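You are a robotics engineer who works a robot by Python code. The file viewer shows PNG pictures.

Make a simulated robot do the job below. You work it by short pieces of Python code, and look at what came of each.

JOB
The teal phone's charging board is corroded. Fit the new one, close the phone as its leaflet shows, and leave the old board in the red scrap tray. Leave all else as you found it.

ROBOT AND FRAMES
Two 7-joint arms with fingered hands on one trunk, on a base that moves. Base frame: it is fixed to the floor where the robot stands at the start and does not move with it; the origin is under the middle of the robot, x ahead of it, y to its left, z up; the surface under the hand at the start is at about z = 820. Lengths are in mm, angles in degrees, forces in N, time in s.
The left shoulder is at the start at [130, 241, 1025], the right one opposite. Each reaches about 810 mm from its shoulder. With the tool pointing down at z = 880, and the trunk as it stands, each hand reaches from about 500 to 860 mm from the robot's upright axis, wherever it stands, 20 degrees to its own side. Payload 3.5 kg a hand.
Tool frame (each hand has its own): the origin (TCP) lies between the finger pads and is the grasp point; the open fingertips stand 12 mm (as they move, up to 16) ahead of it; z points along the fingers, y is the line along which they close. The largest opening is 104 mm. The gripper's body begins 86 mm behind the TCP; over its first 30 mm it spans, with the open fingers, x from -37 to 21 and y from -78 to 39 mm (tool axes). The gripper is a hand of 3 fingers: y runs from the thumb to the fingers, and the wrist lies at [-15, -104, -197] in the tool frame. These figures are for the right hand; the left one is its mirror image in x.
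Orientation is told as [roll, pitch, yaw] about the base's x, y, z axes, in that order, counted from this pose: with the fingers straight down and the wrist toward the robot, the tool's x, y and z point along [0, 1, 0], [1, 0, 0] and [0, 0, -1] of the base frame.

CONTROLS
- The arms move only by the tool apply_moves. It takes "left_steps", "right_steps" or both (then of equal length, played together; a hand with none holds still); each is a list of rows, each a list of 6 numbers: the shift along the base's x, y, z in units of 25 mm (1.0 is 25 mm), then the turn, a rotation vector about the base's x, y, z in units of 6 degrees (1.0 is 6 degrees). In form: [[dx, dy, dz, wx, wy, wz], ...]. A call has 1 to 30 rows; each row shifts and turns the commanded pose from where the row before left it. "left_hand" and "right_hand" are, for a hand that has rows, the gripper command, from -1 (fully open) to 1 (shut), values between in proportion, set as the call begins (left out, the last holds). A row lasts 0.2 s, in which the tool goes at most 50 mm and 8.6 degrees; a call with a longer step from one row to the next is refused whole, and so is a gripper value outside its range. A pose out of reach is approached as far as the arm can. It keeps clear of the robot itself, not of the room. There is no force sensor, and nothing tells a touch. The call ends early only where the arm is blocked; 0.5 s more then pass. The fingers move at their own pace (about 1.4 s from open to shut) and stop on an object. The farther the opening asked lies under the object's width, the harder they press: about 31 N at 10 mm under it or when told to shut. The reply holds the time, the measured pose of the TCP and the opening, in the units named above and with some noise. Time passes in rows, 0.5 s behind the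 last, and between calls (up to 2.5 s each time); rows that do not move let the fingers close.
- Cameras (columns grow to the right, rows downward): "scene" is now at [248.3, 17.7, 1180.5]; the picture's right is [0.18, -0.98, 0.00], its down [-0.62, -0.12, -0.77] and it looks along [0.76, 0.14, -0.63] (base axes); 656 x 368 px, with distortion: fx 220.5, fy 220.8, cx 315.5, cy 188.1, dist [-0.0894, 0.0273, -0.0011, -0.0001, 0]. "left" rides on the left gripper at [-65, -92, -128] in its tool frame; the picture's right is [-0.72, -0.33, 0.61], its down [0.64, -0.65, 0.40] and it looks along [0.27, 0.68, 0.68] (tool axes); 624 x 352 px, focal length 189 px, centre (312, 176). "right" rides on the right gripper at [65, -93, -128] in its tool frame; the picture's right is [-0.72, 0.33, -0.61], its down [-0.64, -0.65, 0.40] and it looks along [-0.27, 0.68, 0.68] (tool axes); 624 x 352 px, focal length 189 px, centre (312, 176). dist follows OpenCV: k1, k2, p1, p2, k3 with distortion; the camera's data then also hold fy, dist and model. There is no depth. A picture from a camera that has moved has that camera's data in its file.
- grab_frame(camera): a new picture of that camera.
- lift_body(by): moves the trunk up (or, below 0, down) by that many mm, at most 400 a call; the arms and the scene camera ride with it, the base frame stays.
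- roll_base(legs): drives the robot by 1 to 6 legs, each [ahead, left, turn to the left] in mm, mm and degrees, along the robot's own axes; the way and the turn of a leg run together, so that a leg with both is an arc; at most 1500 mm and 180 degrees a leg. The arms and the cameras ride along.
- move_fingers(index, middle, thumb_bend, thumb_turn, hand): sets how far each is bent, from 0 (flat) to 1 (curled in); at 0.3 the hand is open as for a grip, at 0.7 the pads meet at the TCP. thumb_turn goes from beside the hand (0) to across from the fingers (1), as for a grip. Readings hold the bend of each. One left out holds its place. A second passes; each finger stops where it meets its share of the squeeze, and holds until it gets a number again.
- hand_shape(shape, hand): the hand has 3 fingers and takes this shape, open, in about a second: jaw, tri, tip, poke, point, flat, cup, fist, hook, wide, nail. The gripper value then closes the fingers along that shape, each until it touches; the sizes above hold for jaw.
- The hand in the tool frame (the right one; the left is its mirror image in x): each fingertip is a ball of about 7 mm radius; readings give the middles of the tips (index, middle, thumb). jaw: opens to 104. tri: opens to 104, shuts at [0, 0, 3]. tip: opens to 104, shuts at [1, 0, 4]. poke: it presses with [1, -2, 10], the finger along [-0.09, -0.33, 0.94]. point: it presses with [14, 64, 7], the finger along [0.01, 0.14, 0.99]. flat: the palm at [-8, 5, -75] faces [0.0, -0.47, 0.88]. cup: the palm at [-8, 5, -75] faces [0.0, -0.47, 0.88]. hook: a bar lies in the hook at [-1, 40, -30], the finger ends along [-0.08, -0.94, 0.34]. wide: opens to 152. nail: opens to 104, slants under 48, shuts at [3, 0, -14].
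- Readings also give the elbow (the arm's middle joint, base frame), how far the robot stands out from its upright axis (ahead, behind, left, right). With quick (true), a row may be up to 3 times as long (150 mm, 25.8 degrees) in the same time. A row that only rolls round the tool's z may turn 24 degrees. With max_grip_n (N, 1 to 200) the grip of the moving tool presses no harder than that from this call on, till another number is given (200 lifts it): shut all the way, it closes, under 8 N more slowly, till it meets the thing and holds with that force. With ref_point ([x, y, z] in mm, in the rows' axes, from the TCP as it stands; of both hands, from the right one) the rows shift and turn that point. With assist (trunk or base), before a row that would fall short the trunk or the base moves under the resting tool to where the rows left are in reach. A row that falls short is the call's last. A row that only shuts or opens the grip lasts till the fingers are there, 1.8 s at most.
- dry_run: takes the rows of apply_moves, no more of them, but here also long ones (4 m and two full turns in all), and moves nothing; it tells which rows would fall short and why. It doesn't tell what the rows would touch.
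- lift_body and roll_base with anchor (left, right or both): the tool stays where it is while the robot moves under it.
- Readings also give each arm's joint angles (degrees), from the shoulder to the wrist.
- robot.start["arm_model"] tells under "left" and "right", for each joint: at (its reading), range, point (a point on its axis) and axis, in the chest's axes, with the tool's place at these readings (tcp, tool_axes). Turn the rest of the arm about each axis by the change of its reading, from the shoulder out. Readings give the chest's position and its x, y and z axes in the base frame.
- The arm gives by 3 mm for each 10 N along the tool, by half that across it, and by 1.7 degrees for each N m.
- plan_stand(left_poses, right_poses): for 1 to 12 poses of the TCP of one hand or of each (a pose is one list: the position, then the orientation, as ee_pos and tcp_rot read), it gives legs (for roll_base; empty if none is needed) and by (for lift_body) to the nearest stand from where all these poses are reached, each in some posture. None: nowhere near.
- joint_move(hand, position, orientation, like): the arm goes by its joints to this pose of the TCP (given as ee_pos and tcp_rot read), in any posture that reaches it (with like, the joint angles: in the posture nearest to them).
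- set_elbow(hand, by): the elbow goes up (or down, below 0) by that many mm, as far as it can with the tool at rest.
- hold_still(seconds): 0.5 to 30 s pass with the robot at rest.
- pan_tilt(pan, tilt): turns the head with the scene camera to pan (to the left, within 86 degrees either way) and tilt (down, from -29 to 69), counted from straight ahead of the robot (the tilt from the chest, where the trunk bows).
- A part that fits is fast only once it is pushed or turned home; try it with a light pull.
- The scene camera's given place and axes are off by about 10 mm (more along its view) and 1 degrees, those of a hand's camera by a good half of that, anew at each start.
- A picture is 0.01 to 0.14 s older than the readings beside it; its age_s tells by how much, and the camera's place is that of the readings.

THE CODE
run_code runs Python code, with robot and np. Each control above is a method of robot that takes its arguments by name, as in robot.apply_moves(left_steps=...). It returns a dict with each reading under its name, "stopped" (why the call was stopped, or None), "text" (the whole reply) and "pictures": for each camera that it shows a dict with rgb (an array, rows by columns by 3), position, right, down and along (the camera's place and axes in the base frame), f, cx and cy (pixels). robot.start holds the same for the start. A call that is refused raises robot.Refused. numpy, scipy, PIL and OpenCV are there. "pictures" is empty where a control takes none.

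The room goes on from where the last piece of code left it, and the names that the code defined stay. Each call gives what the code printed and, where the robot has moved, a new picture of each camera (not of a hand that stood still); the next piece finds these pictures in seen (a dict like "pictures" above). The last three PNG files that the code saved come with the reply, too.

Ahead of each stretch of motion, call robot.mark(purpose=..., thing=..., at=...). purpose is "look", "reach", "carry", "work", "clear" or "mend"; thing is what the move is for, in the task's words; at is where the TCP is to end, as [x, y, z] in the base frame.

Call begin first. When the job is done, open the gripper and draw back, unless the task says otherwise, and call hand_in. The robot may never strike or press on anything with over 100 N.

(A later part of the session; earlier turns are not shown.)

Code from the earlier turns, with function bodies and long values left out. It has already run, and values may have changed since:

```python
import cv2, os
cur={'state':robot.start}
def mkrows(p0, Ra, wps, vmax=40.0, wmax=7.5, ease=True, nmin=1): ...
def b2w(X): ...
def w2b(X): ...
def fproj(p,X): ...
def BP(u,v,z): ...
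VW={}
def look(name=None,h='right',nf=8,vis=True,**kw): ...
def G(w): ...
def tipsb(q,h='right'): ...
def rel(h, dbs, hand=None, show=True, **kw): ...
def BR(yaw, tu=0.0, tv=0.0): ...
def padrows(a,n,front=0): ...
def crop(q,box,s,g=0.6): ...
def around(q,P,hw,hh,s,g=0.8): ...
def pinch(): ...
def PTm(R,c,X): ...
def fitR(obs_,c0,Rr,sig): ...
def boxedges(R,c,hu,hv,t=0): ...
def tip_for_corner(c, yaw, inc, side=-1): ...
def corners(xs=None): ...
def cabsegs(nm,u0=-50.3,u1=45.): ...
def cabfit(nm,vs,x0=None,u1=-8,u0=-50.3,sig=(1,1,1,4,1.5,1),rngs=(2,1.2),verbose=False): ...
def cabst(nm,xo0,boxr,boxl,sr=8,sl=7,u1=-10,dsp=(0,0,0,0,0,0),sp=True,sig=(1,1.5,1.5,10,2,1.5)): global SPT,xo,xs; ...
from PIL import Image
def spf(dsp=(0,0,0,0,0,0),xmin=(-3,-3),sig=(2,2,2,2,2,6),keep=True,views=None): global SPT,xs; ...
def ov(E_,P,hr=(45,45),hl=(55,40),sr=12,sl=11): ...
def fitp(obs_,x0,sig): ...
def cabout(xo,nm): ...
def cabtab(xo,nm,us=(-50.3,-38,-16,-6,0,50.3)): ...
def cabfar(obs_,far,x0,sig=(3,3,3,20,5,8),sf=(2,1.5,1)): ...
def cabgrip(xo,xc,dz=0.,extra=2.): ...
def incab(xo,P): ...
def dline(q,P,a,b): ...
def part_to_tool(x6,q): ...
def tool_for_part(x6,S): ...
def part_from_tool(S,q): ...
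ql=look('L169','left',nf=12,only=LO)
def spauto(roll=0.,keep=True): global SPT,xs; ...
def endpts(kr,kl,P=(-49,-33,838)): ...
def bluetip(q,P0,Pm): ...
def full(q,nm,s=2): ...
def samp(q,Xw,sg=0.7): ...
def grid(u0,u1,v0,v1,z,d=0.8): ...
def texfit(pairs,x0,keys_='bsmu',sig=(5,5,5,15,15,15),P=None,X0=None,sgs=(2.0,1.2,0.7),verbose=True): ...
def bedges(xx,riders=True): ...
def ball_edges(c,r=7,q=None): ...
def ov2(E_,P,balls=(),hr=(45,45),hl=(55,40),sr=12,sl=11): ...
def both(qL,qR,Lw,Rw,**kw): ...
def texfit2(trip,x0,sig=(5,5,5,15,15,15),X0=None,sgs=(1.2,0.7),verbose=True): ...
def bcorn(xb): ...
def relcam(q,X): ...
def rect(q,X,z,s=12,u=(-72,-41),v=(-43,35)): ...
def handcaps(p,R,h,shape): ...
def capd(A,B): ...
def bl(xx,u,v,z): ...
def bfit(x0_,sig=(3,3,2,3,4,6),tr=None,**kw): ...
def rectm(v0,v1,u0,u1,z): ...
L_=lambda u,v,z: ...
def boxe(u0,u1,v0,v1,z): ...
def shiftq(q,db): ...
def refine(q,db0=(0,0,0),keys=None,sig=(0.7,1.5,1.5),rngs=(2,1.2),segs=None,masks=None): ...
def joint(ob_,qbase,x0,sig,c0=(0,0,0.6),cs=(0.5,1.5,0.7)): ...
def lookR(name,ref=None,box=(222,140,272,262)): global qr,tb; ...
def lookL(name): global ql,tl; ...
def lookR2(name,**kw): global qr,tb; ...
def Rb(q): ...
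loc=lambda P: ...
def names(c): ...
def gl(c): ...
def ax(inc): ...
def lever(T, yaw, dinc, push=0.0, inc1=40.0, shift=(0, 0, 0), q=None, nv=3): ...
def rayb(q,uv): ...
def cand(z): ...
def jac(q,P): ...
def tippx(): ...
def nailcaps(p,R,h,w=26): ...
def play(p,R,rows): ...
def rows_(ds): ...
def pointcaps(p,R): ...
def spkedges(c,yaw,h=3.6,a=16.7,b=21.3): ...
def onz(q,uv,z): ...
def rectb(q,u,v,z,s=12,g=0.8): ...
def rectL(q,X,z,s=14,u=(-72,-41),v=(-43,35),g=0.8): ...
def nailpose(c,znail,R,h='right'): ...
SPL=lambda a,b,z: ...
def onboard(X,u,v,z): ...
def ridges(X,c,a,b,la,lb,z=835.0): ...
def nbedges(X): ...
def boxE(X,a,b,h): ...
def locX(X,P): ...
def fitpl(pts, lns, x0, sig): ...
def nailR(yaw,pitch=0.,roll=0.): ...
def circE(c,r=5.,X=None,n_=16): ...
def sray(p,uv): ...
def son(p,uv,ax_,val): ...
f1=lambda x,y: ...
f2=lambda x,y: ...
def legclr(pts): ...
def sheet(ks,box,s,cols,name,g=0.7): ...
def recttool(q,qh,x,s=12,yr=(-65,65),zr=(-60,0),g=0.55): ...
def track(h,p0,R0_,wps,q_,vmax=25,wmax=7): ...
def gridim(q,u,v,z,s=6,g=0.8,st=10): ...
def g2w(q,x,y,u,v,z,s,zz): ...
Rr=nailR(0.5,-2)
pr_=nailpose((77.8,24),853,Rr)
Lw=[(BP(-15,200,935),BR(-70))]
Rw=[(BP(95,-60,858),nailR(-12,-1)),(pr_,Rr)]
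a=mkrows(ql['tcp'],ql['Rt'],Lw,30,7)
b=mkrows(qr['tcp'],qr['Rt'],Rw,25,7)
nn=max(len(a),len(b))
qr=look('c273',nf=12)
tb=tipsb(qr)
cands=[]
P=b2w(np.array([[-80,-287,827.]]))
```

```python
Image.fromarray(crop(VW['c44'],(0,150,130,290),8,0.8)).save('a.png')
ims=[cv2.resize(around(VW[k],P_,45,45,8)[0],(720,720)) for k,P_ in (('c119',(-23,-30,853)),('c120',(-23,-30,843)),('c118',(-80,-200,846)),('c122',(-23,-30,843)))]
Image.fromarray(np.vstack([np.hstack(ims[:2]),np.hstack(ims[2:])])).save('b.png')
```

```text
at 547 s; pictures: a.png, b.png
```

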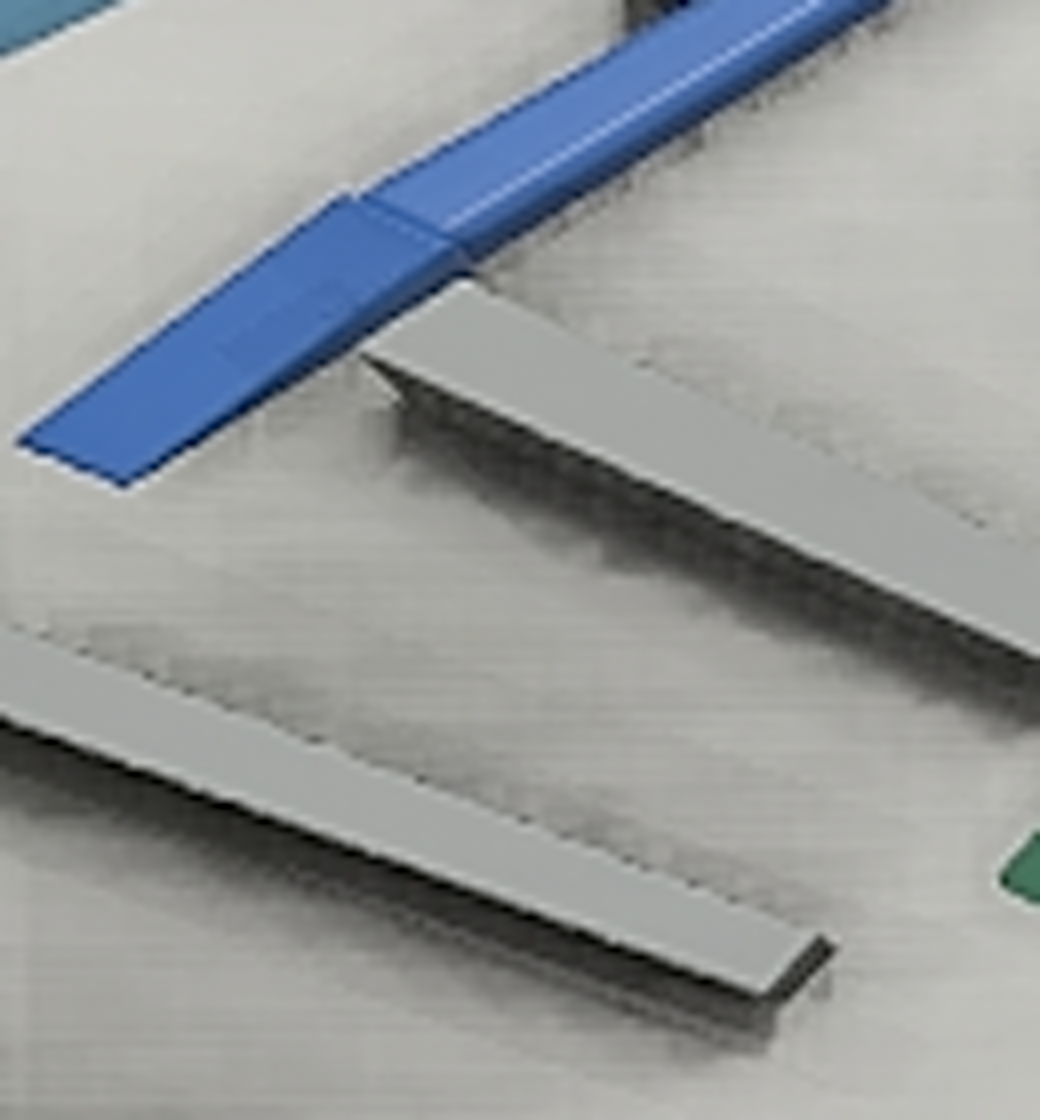

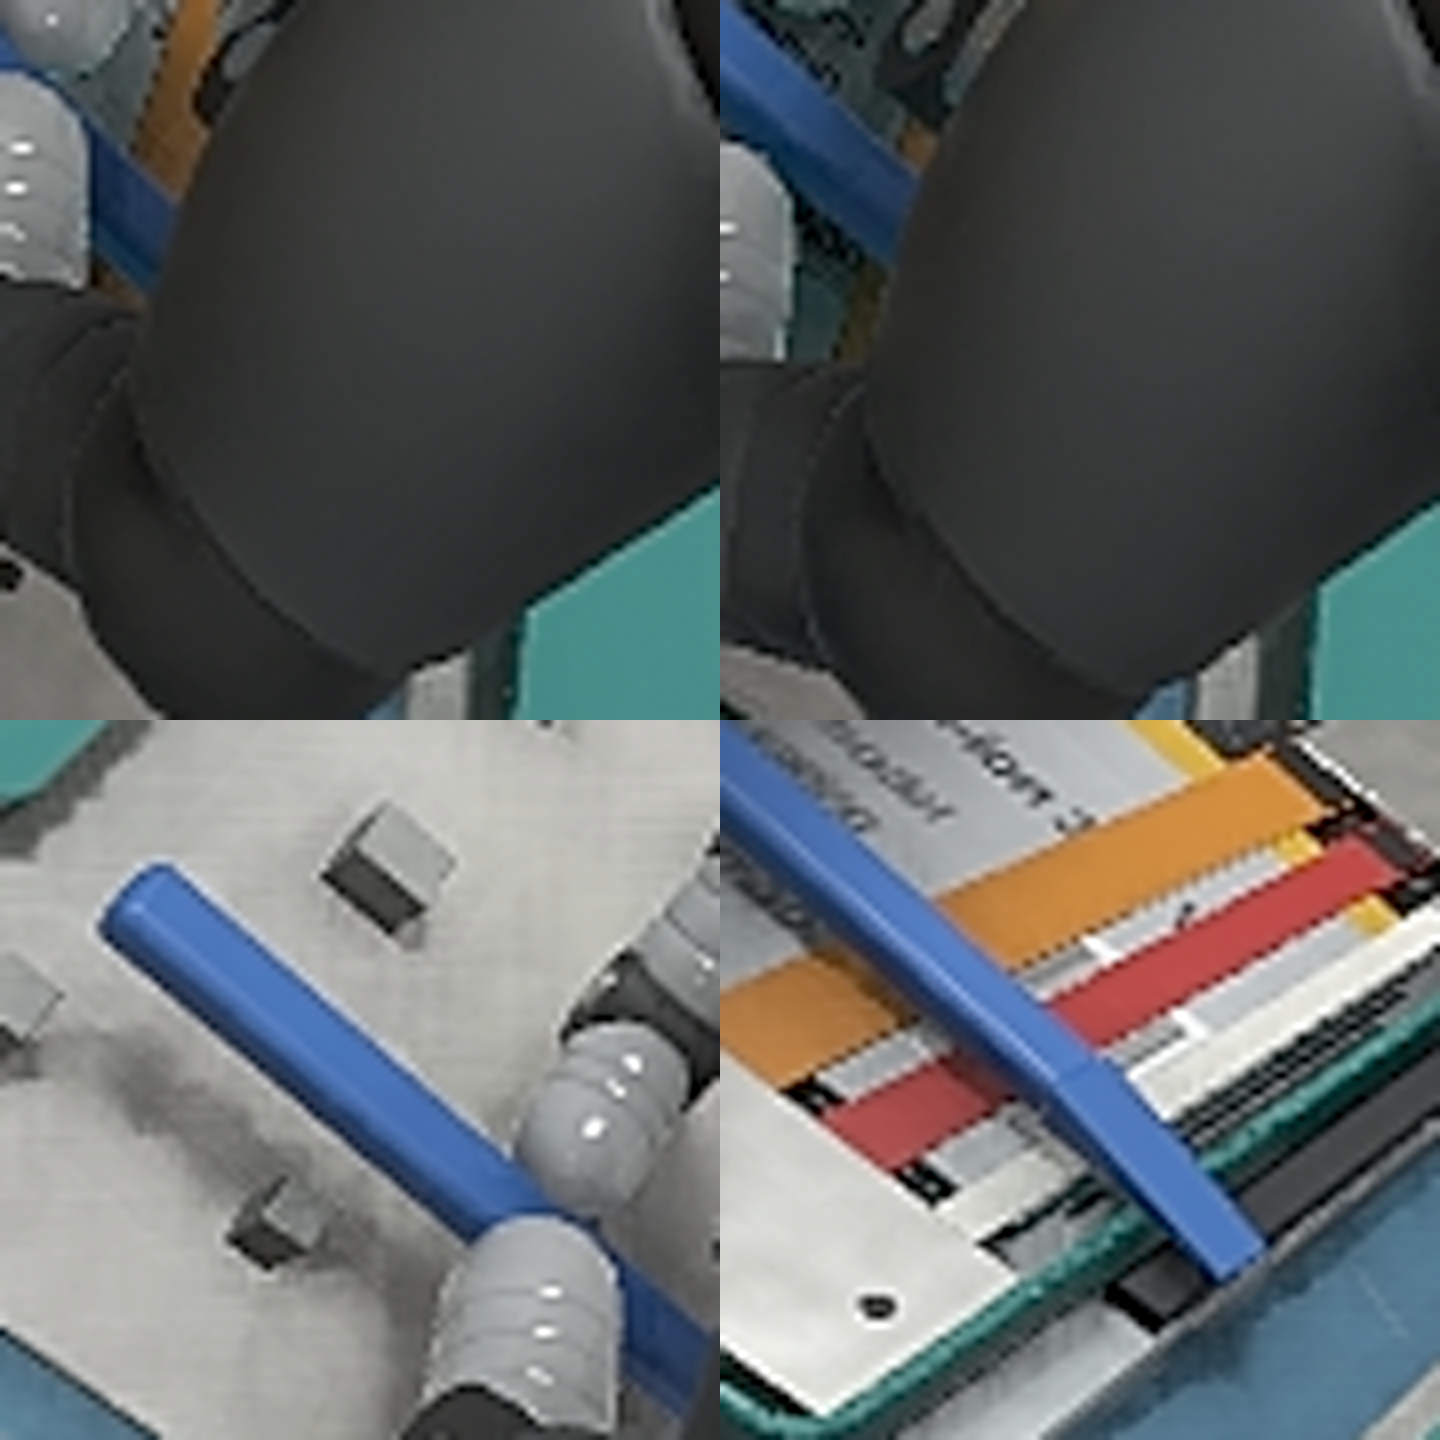

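```python
rel('right',[(0,0.3,-3),(0,0.3,-4.5),(0,0,-2.5),(0,0,-1.2)])
qr=look('c274');tb=tipsb(qr);print(tb)
Image.fromarray(around(qr,(78,25,845),45,45,11)[0]).save('a.png')
```

```text
t 548.0 stop None [ 78.79  22.69 834.8 ] [0.2, -1.9, 19.8] w 19.5 [[3.1, 16.9, -14.2], [-8.4, -3.7, -48.0], [3.2, -18.3, -14.6]]
   lines 57 patches ['tph_fr', 'tph_fl'] ph [0.05 0.35 0.  ] sd [0.17 0.14 0.1 ]
look c274 tcp(b) [ 78.26  22.13 835.04] rpy [ 0.18 -1.77  0.5 ] | cam [ 78.7   22.71 834.66] | read [ 78.79  22.69 834.8 ] d [-0.21 -0.74  0.41  0.02  0.01  0.01]
[[ 94.68  25.33 849.77]
 [ 73.15  13.53 882.88]
 [ 59.49  25.12 849.08]]
at 548 s; pictures: scene, right, a.png
```

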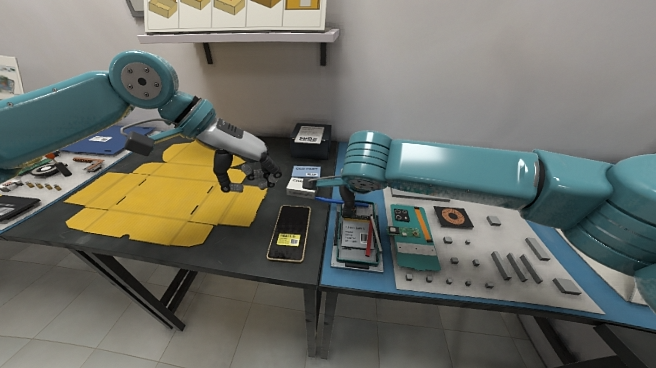

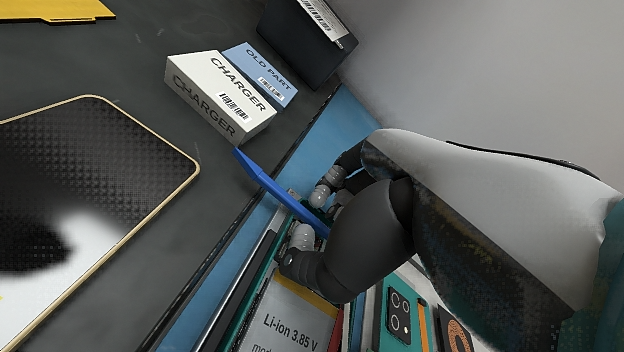

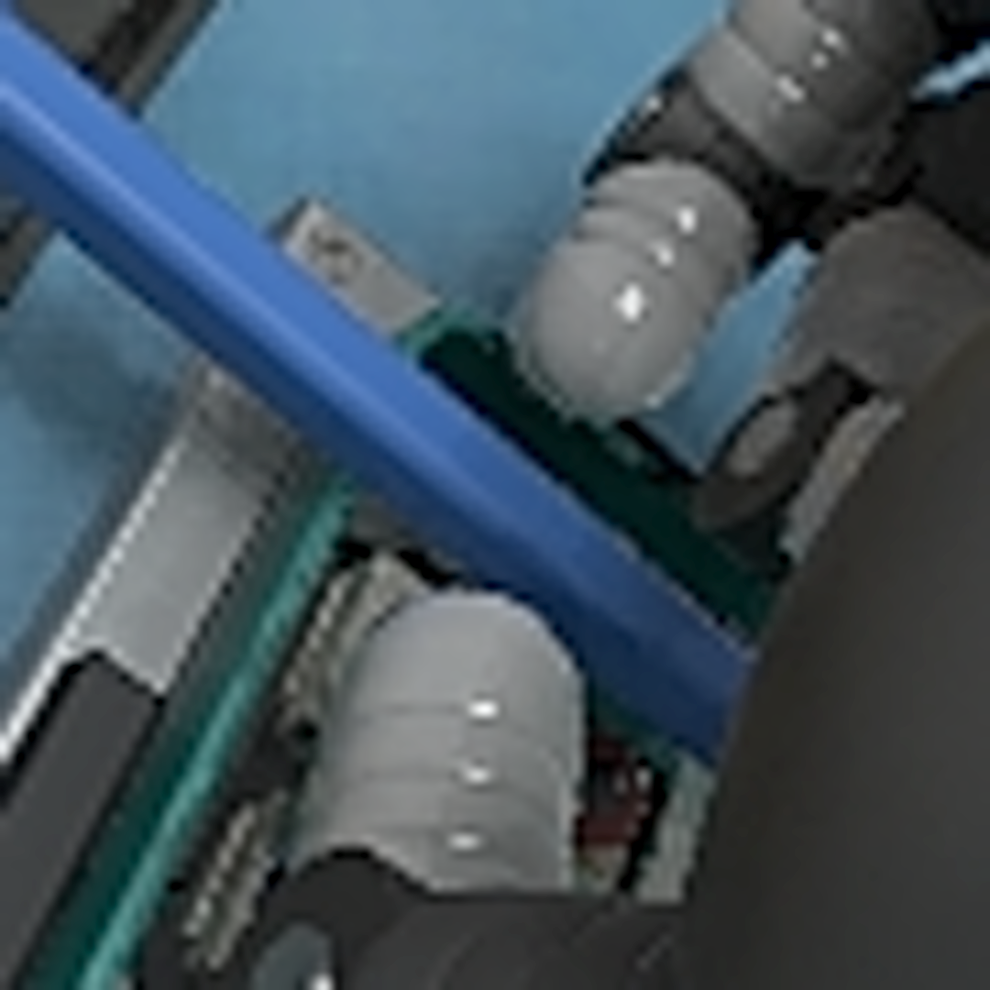

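```python
rel('right',[(0.4,0,0)],hand=1,max_grip_n=7)
rel('right',[(0,0,0)])
qr=look('c275');tb=tipsb(qr);print(tb)
Image.fromarray(around(qr,(78,45,845),60,55,9)[0]).save('a.png')
```

```text
t 549.3 stop None [ 78.93  21.9  832.7 ] [0.2, -1.9, 19.8] w 3.7 [[4.1, 7.1, -14.1], [-8.3, -4.5, -50.1], [2.7, -11.0, -16.0]]
t 550.0 stop None [ 78.84  21.93 833.2 ] [0.2, -1.9, 19.8] w 2.6 [[3.8, 5.3, -13.7], [-7.3, -3.7, -55.5], [2.7, -11.9, -15.4]]
   lines 56 patches ['tph_fr', 'tph_fl'] ph [0.05 0.35 0.  ] sd [0.17 0.14 0.1 ]
look c275 tcp(b) [ 78.29  21.93 834.87] rpy [ 0.19 -1.78  0.5 ] | cam [ 78.73  22.51 834.45] | read [ 78.84  21.93 833.2 ] d [-0.22 -0.74  0.43  0.01  0.01  0.01]
[[ 83.13  25.73 848.74]
 [ 72.94  14.4  890.2 ]
 [ 65.89  24.47 849.9 ]]
at 551 s; pictures: scene, right, a.png
```

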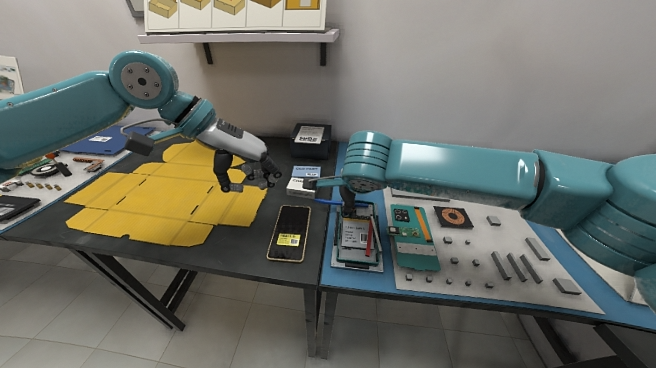

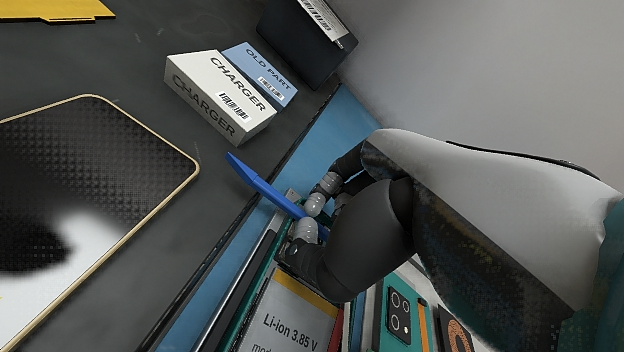

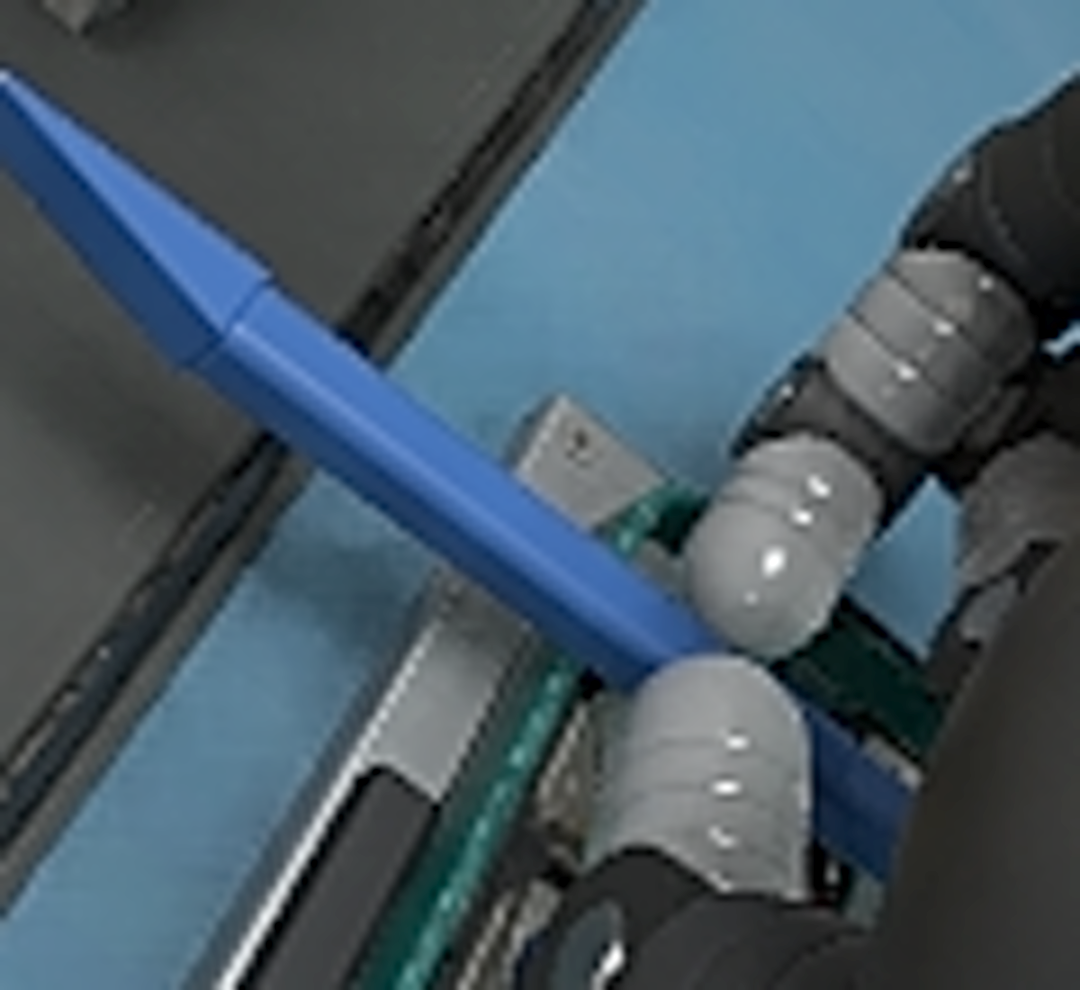

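```python
robot.mark(purpose='carry',thing='spudger',at=[float(v) for v in BP(-72,-217,818)])
rel('right',[(0,0,2),(0,0,4),(0,0,7),(0,0,7)],max_grip_n=6)
qr=look('c276');tb=tipsb(qr);print(tb)
Image.fromarray(around(qr,(72,35,855),75,70,7)[0]).save('a.png')
rows=mkrows(qr['tcp'],qr['Rt'],[(BP(70,10,875),nailR(8,-2)),(BP(-72,-217.5,835),nailR(176,-2))],25,7)
print(len(rows),robot.dry_run(right_steps=rows)['text'][:400])
```

```text
t 551.9 stop None [ 78.62  21.9  854.5 ] [0.2, -2.0, 19.8] w 2.3 [[3.6, 5.6, -12.3], [-8.4, -1.6, -58.8], [3.0, -10.6, -14.4]]
   lines 62 patches ['tph_fr', 'tph_fl', 'blue', 'dark', 'byel'] ph [ 0.07 -0.08  0.03] sd [0.17 0.13 0.11]
look c276 tcp(b) [ 78.8   21.27 855.32] rpy [ 0.13 -1.85  0.48] | cam [ 79.88  22.34 855.26] | read [ 78.62  21.9  854.5 ] d [-0.7  -1.21 -0.   -0.05 -0.02 -0.03]
[[ 83.97  24.88 867.8 ]
 [ 75.38  12.7  914.01]
 [ 67.72  24.14 869.37]]
27 every row is in reach
right fingertips at the last pose, as now bent (base frame): [[649.0, -63.0, 847.0], [655.0, -49.0, 893.0], [665.0, -58.0, 849.0]]
at 552 s; pictures: scene, right, a.png
```

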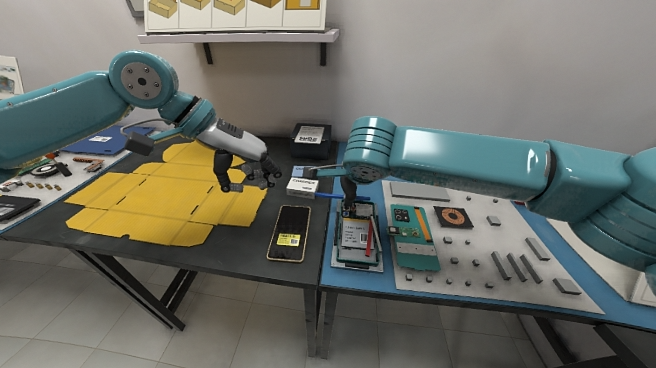

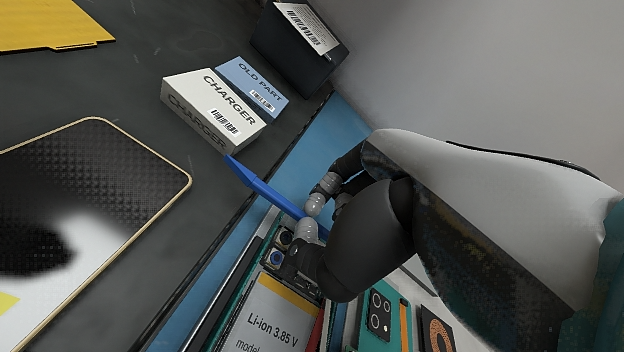

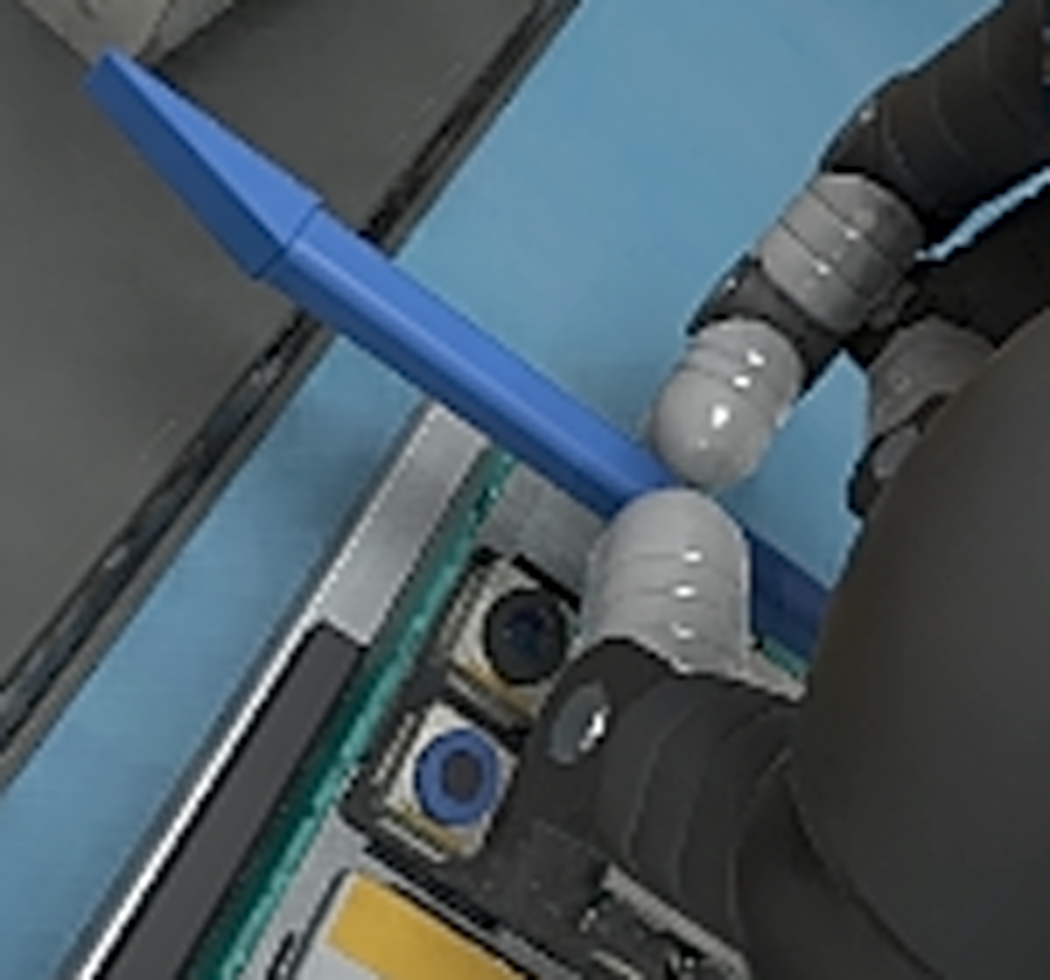

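```python
Rw=[(BP(70,10,872),nailR(8,-2)),(BP(-60,-200,862),nailR(150,-2)),(BP(-74,-215,840),nailR(177,-2))]
Lw=[(BP(-5,90,900),nailR(-25)),(BP(8,-25,872),nailR(0))]
a=mkrows(ql['tcp'],ql['Rt'],Lw,22,7);b=mkrows(qr['tcp'],qr['Rt'],Rw,25,7);print(len(a),len(b));nn=len(b);fL=nn-len(a)
print([float(capd(nailcaps(*A_,'left',26),nailcaps(*B_,'right',5))[0]) for A_,B_ in zip(play(ql['tcp'],ql['Rt'],padrows(a,nn,fL)),play(qr['tcp'],qr['Rt'],padrows(b,nn)))])
r=both(ql,qr,Lw,Rw,vL=22,vR=25,wR=7,fL=fL,left_hand=G(24),mark=('carry','spudger','right'))
qr=look('c277',nf=12);tb=tipsb(qr);lookL('L277');print(tb,w2b(cur['state']['right_elbow']))
Image.fromarray(crop(qr,(150,80,450,340),4,0.8)).save('a.png')
Image.fromarray(crop(ql,(200,60,560,340),3.5,0.8)).save('l.png')
```

```text
13 27
[26.4, 40.9, 66.8, 92.2, 117.4, 142.4, 154.8, 158.2, 162.3, 167.4, 173.8, 181.3, 190.1, 199.9, 210.8, 214.5, 212.0, 210.0, 209.1, 209.1, 210.5, 204.7, 182.2, 158.1, 132.7, 108.3, 85.2, 75.5]
t 557.8 stopped None
  left [664.7, 152.7, 871.4] [0.2, 0.1, 19.3] w 24.7 nail q [118.2, 7.1, -92.1, 98.8, 63.0, -90.5, 94.2]
  right [649.4, -54.8, 838.4] [-0.2, -2.5, -163.8] w 2.0 nail q [114.6, 38.2, -98.7, 85.9, 126.0, -111.5, -127.4]
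   lines 176 patches ['scrNR'] ph [0.05 0.35 0.  ] sd [0.14 0.22 0.13]
look c277 tcp(b) [ -77.05 -211.99  838.78] rpy [ -0.31  -2.26 176.84] | cam [ -75.42 -212.1   839.06] | read [ -74.68 -212.03  838.4 ] d [-1.63 -0.82 -0.34  0.13 -0.01 -0.06]
   lines 80 patches ['scrNR', 'pcb'] ph [0.4  0.33 0.02] sd [0.19 0.25 0.37]
look L277 tcp(b) [  7.72 -20.06 874.97] rpy [ 0.16  0.26 -0.09] | cam [  7.57 -21.83 872.73] | read [  8.17 -21.18 871.4 ] d [-0.51  1.84  2.29 -0.02  0.02 -0.07]
[[ -82.36 -215.37  851.27]
 [ -72.7  -204.14  897.52]
 [ -64.64 -215.46  853.38]] [-179.67 -381.92 1048.  ]
at 558 s; pictures: scene, right, left, a.png, l.png
```

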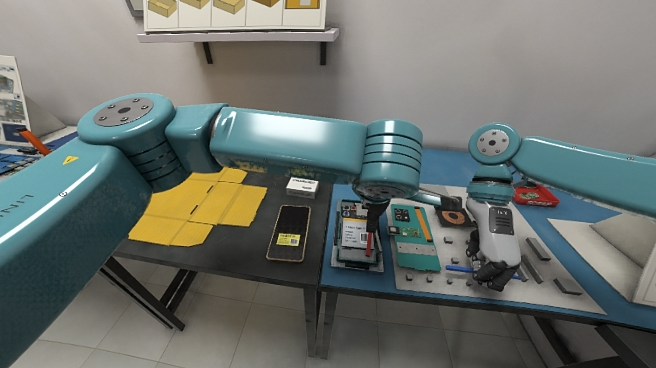

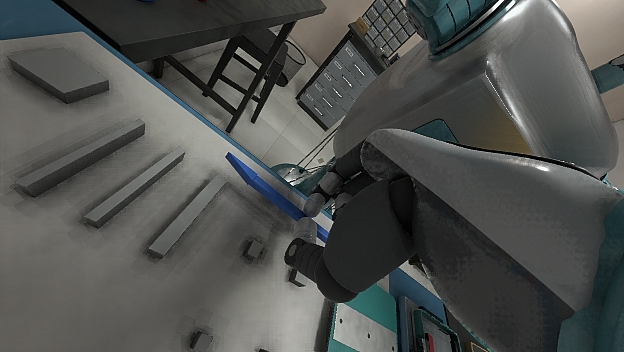

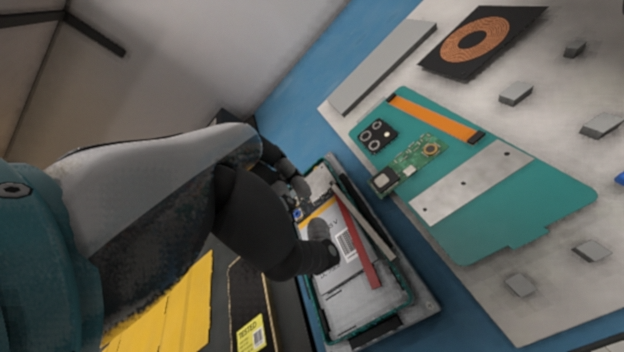

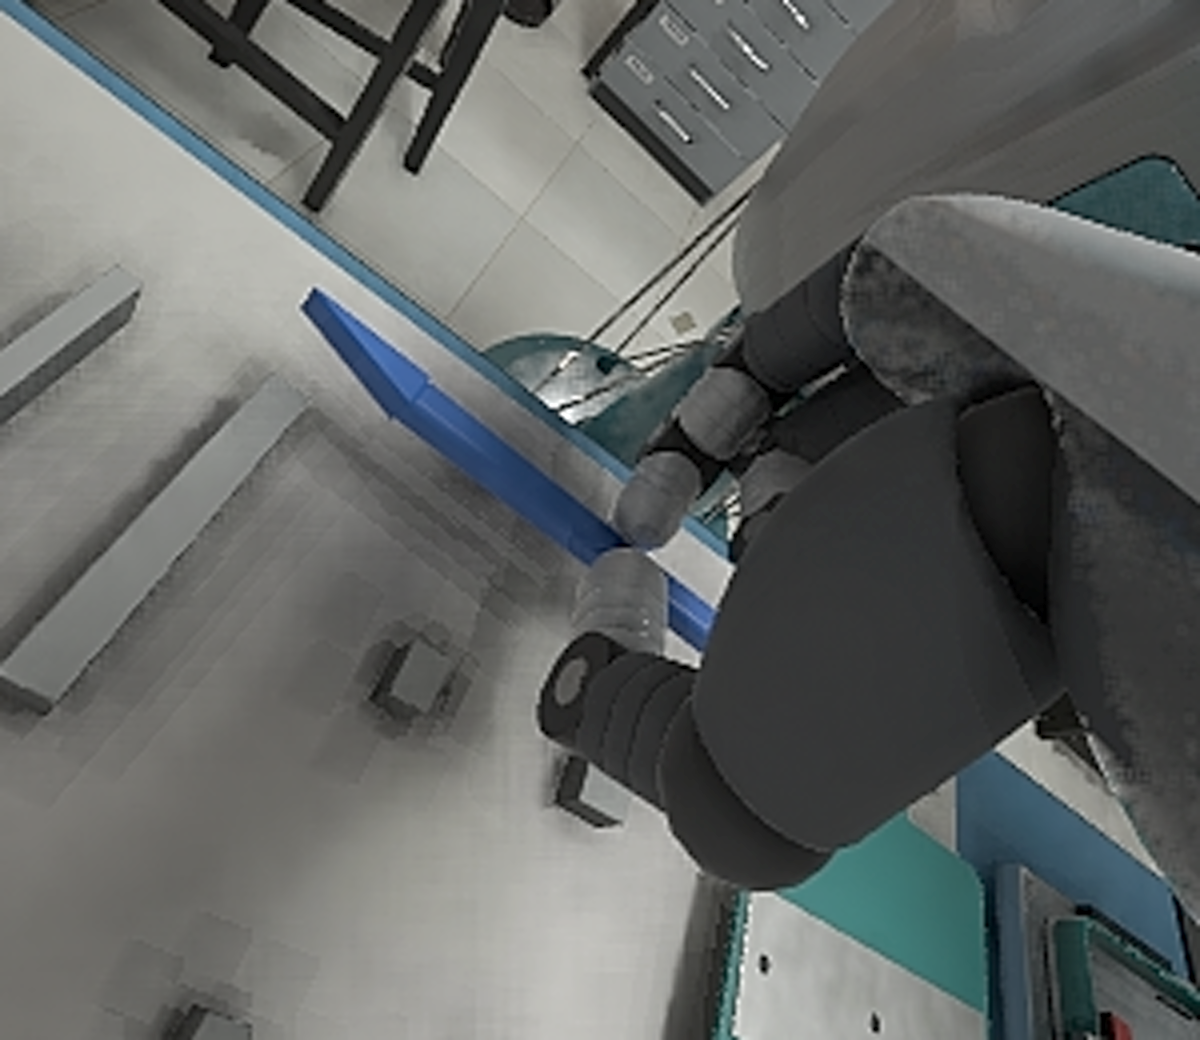

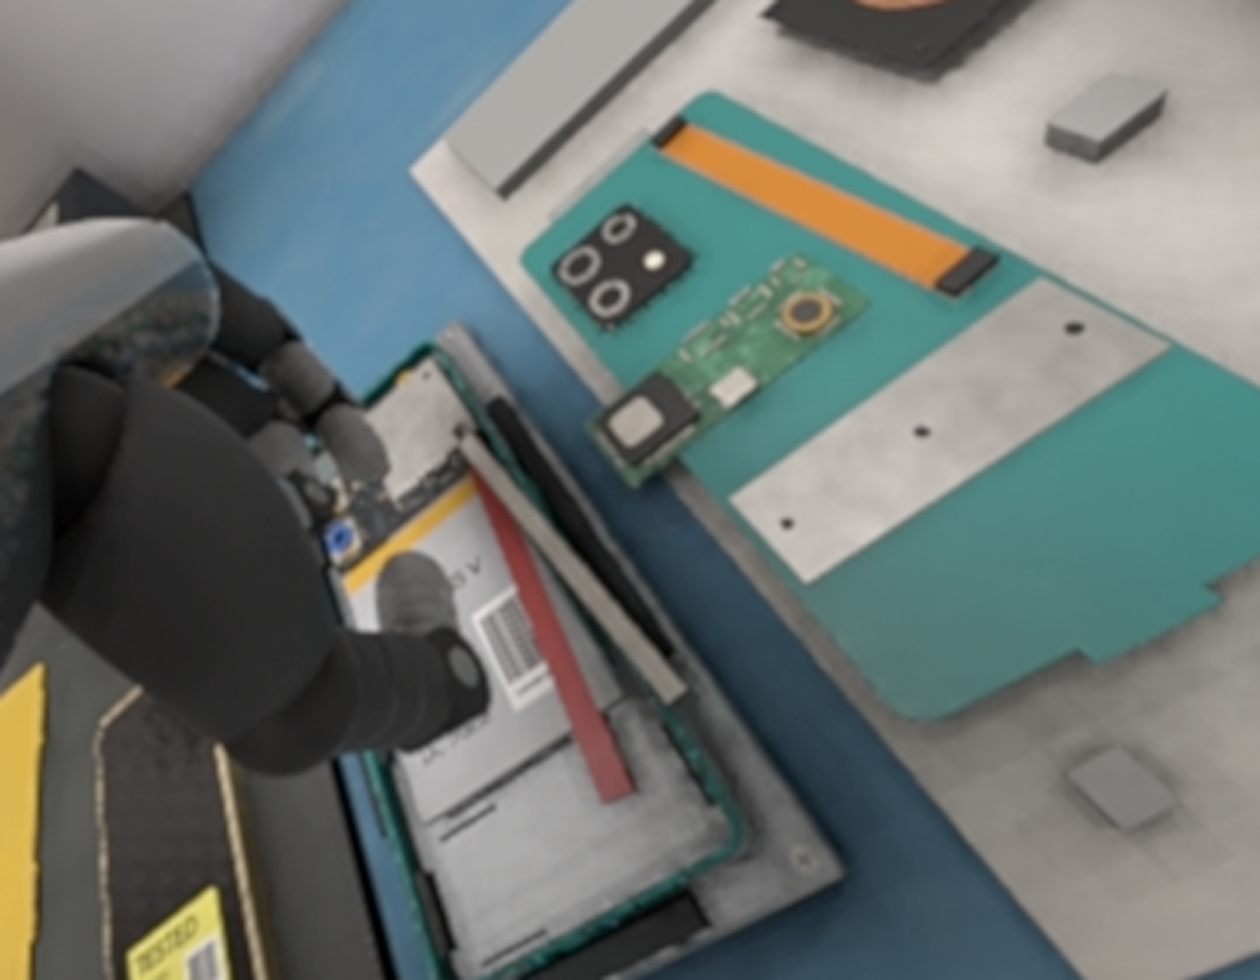

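```python
Image.fromarray(np.vstack([gridim(qr,(-110,-30),(-320,-140),847,7),gridim(qr,(-110,-30),(-320,-140),833,7),gridim(ql,(-110,-30),(-320,-140),847,7)])).save('a.png')
```

```text
at 558 s; pictures: a.png
```

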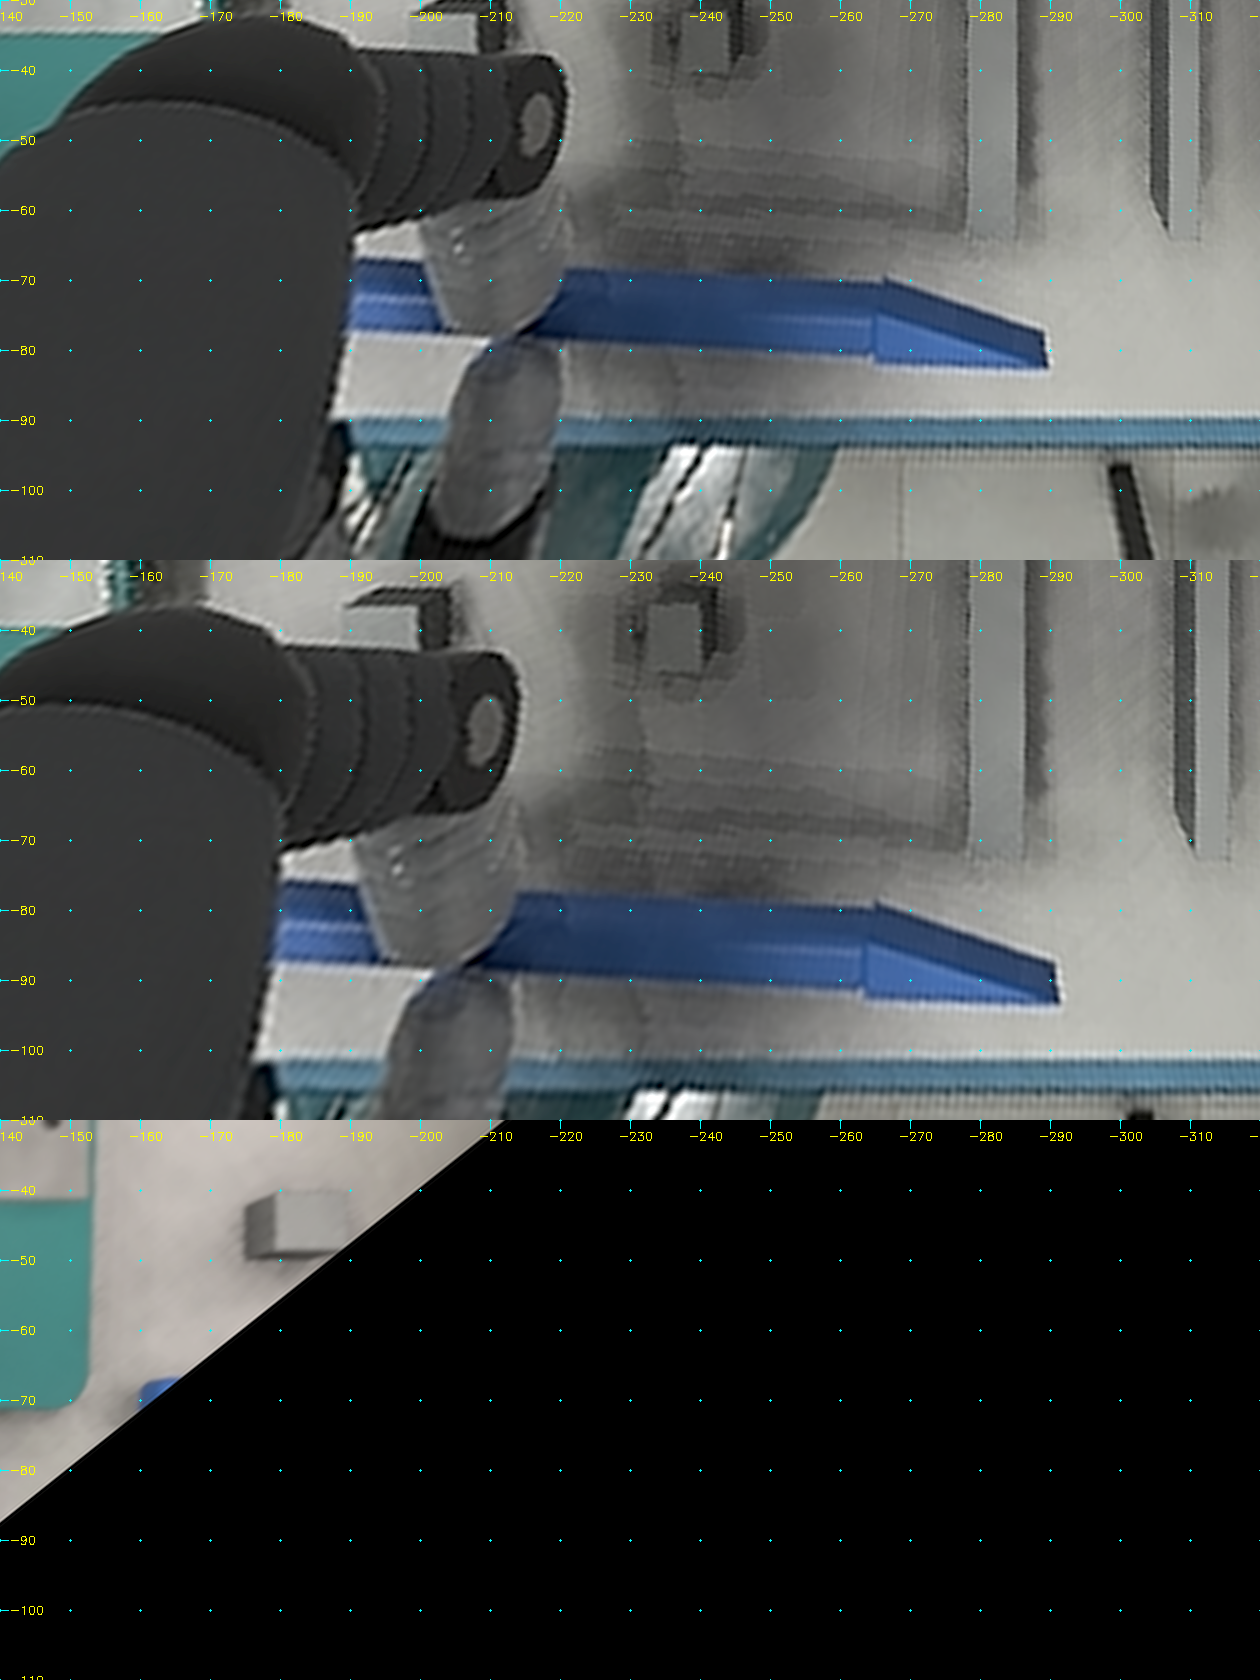

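```python
rel('right',[(1.2,-1.2,-3),(1.5,-1.3,-6),(0.3,0,-6),(0,0,-3.2),(0,0,-1.0)])
qr=look('c278');tb=tipsb(qr);print(tb)
Image.fromarray(np.vstack([gridim(qr,(-110,-30),(-320,-140),828,7),gridim(qr,(-110,-30),(-320,-140),833,7)])).save('a.png')
```

```text
t 558.9 stop None [ -70.87 -215.06  819.4 ] [-0.2, -2.5, -163.9] w 2.0 [[3.6, 5.6, -12.3], [-8.4, -1.6, -58.8], [2.7, -12.0, -15.1]]
   lines 168 patches ['scrNR'] ph [0.05 0.35 0.  ] sd [0.14 0.23 0.13]
look c278 tcp(b) [ -73.63 -215.42  819.78] rpy [ -0.24  -2.4  176.71] | cam [ -72.77 -216.6   819.62] | read [ -70.87 -215.06  819.4 ] d [-1.38  0.38  0.18  0.08 -0.04 -0.16]
[[ -78.91 -218.77  832.29]
 [ -69.1  -207.51  878.5 ]
 [ -61.18 -218.9   834.36]]
at 559 s; pictures: scene, right, a.png
```

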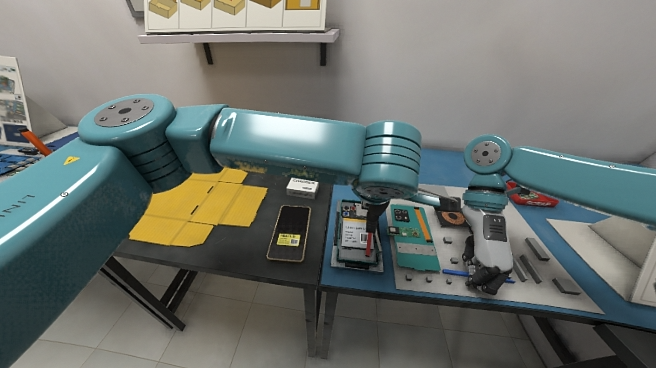

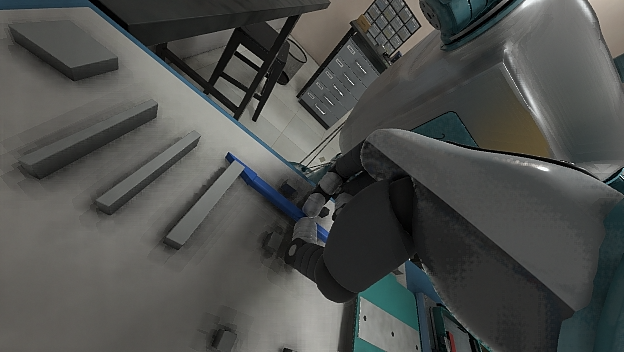

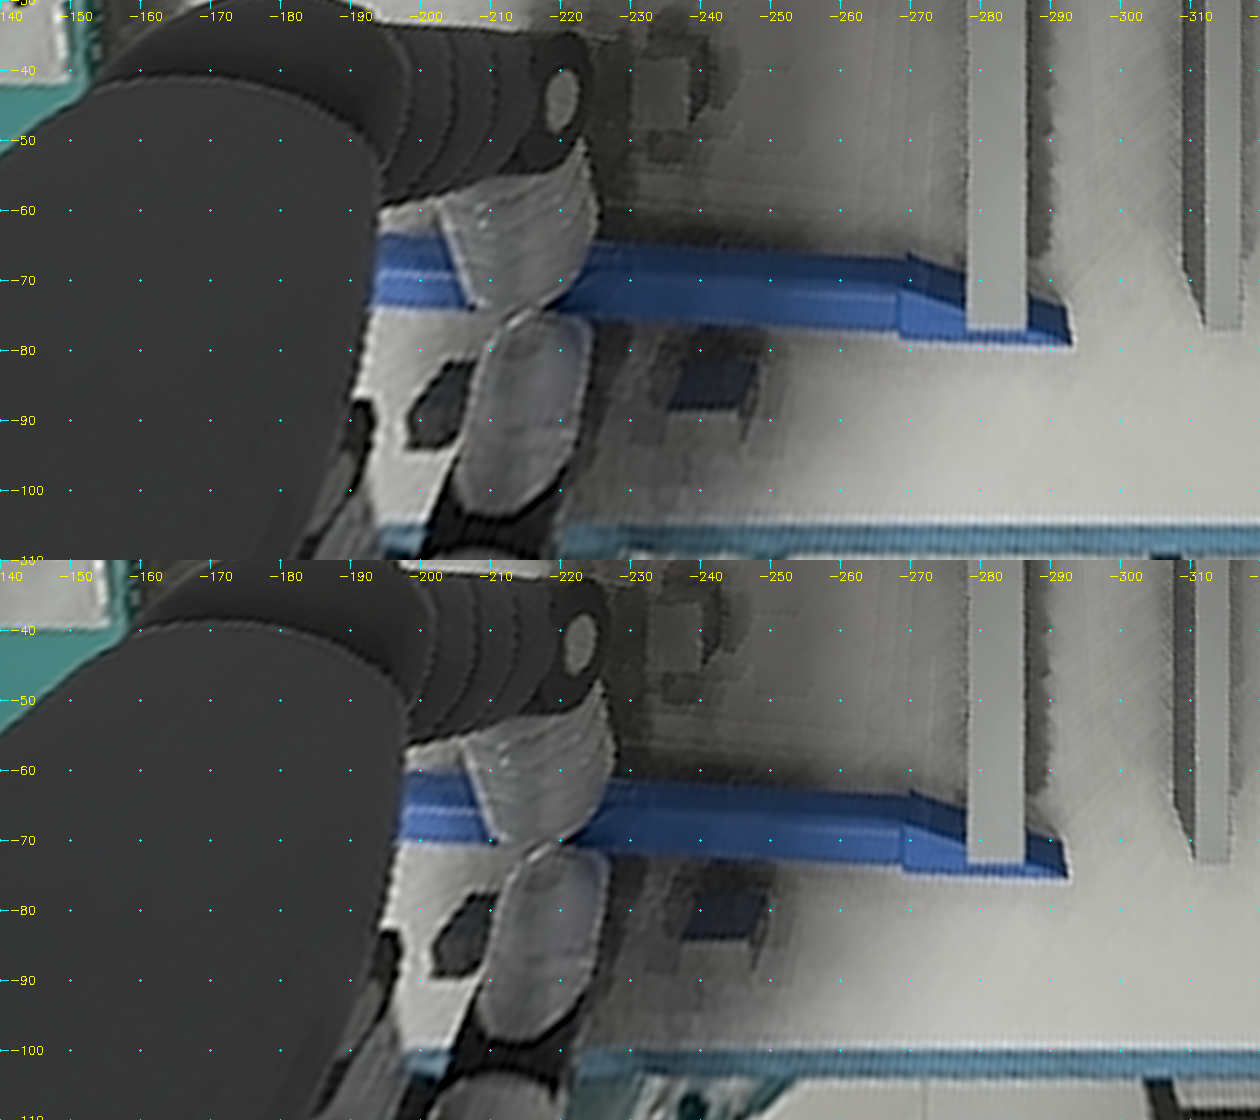

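```python
robot.mark(purpose='work',thing='spudger',at=[float(v) for v in BP(-92,-215,820)])
rel('right',[(0,0,0)],hand=G(28))
qr=look('c279');tb=tipsb(qr);print(tb)
Image.fromarray(gridim(qr,(-110,-30),(-320,-140),828,7)).save('a.png')
```

```text
t 560.4 stop None [ -70.87 -215.06  819.6 ] [-0.2, -2.5, -163.9] w 27.0 [[2.5, 20.8, -13.6], [-8.9, -3.6, -47.5], [1.6, -21.9, -15.0]]
   lines 161 patches ['scrNR'] ph [0.05 0.35 0.  ] sd [0.13 0.21 0.14]
look c279 tcp(b) [ -74.78 -216.51  818.58] rpy [ -0.17  -2.42 176.83] | cam [ -72.77 -216.6   819.83] | read [ -70.87 -215.06  819.6 ] d [-1.94 -0.67 -1.27  0.01  0.01 -0.04]
[[ -95.1  -217.93  833.04]
 [ -68.7  -208.08  865.92]
 [ -52.4  -219.4   832.64]]
at 560 s; pictures: scene, right, a.png
```

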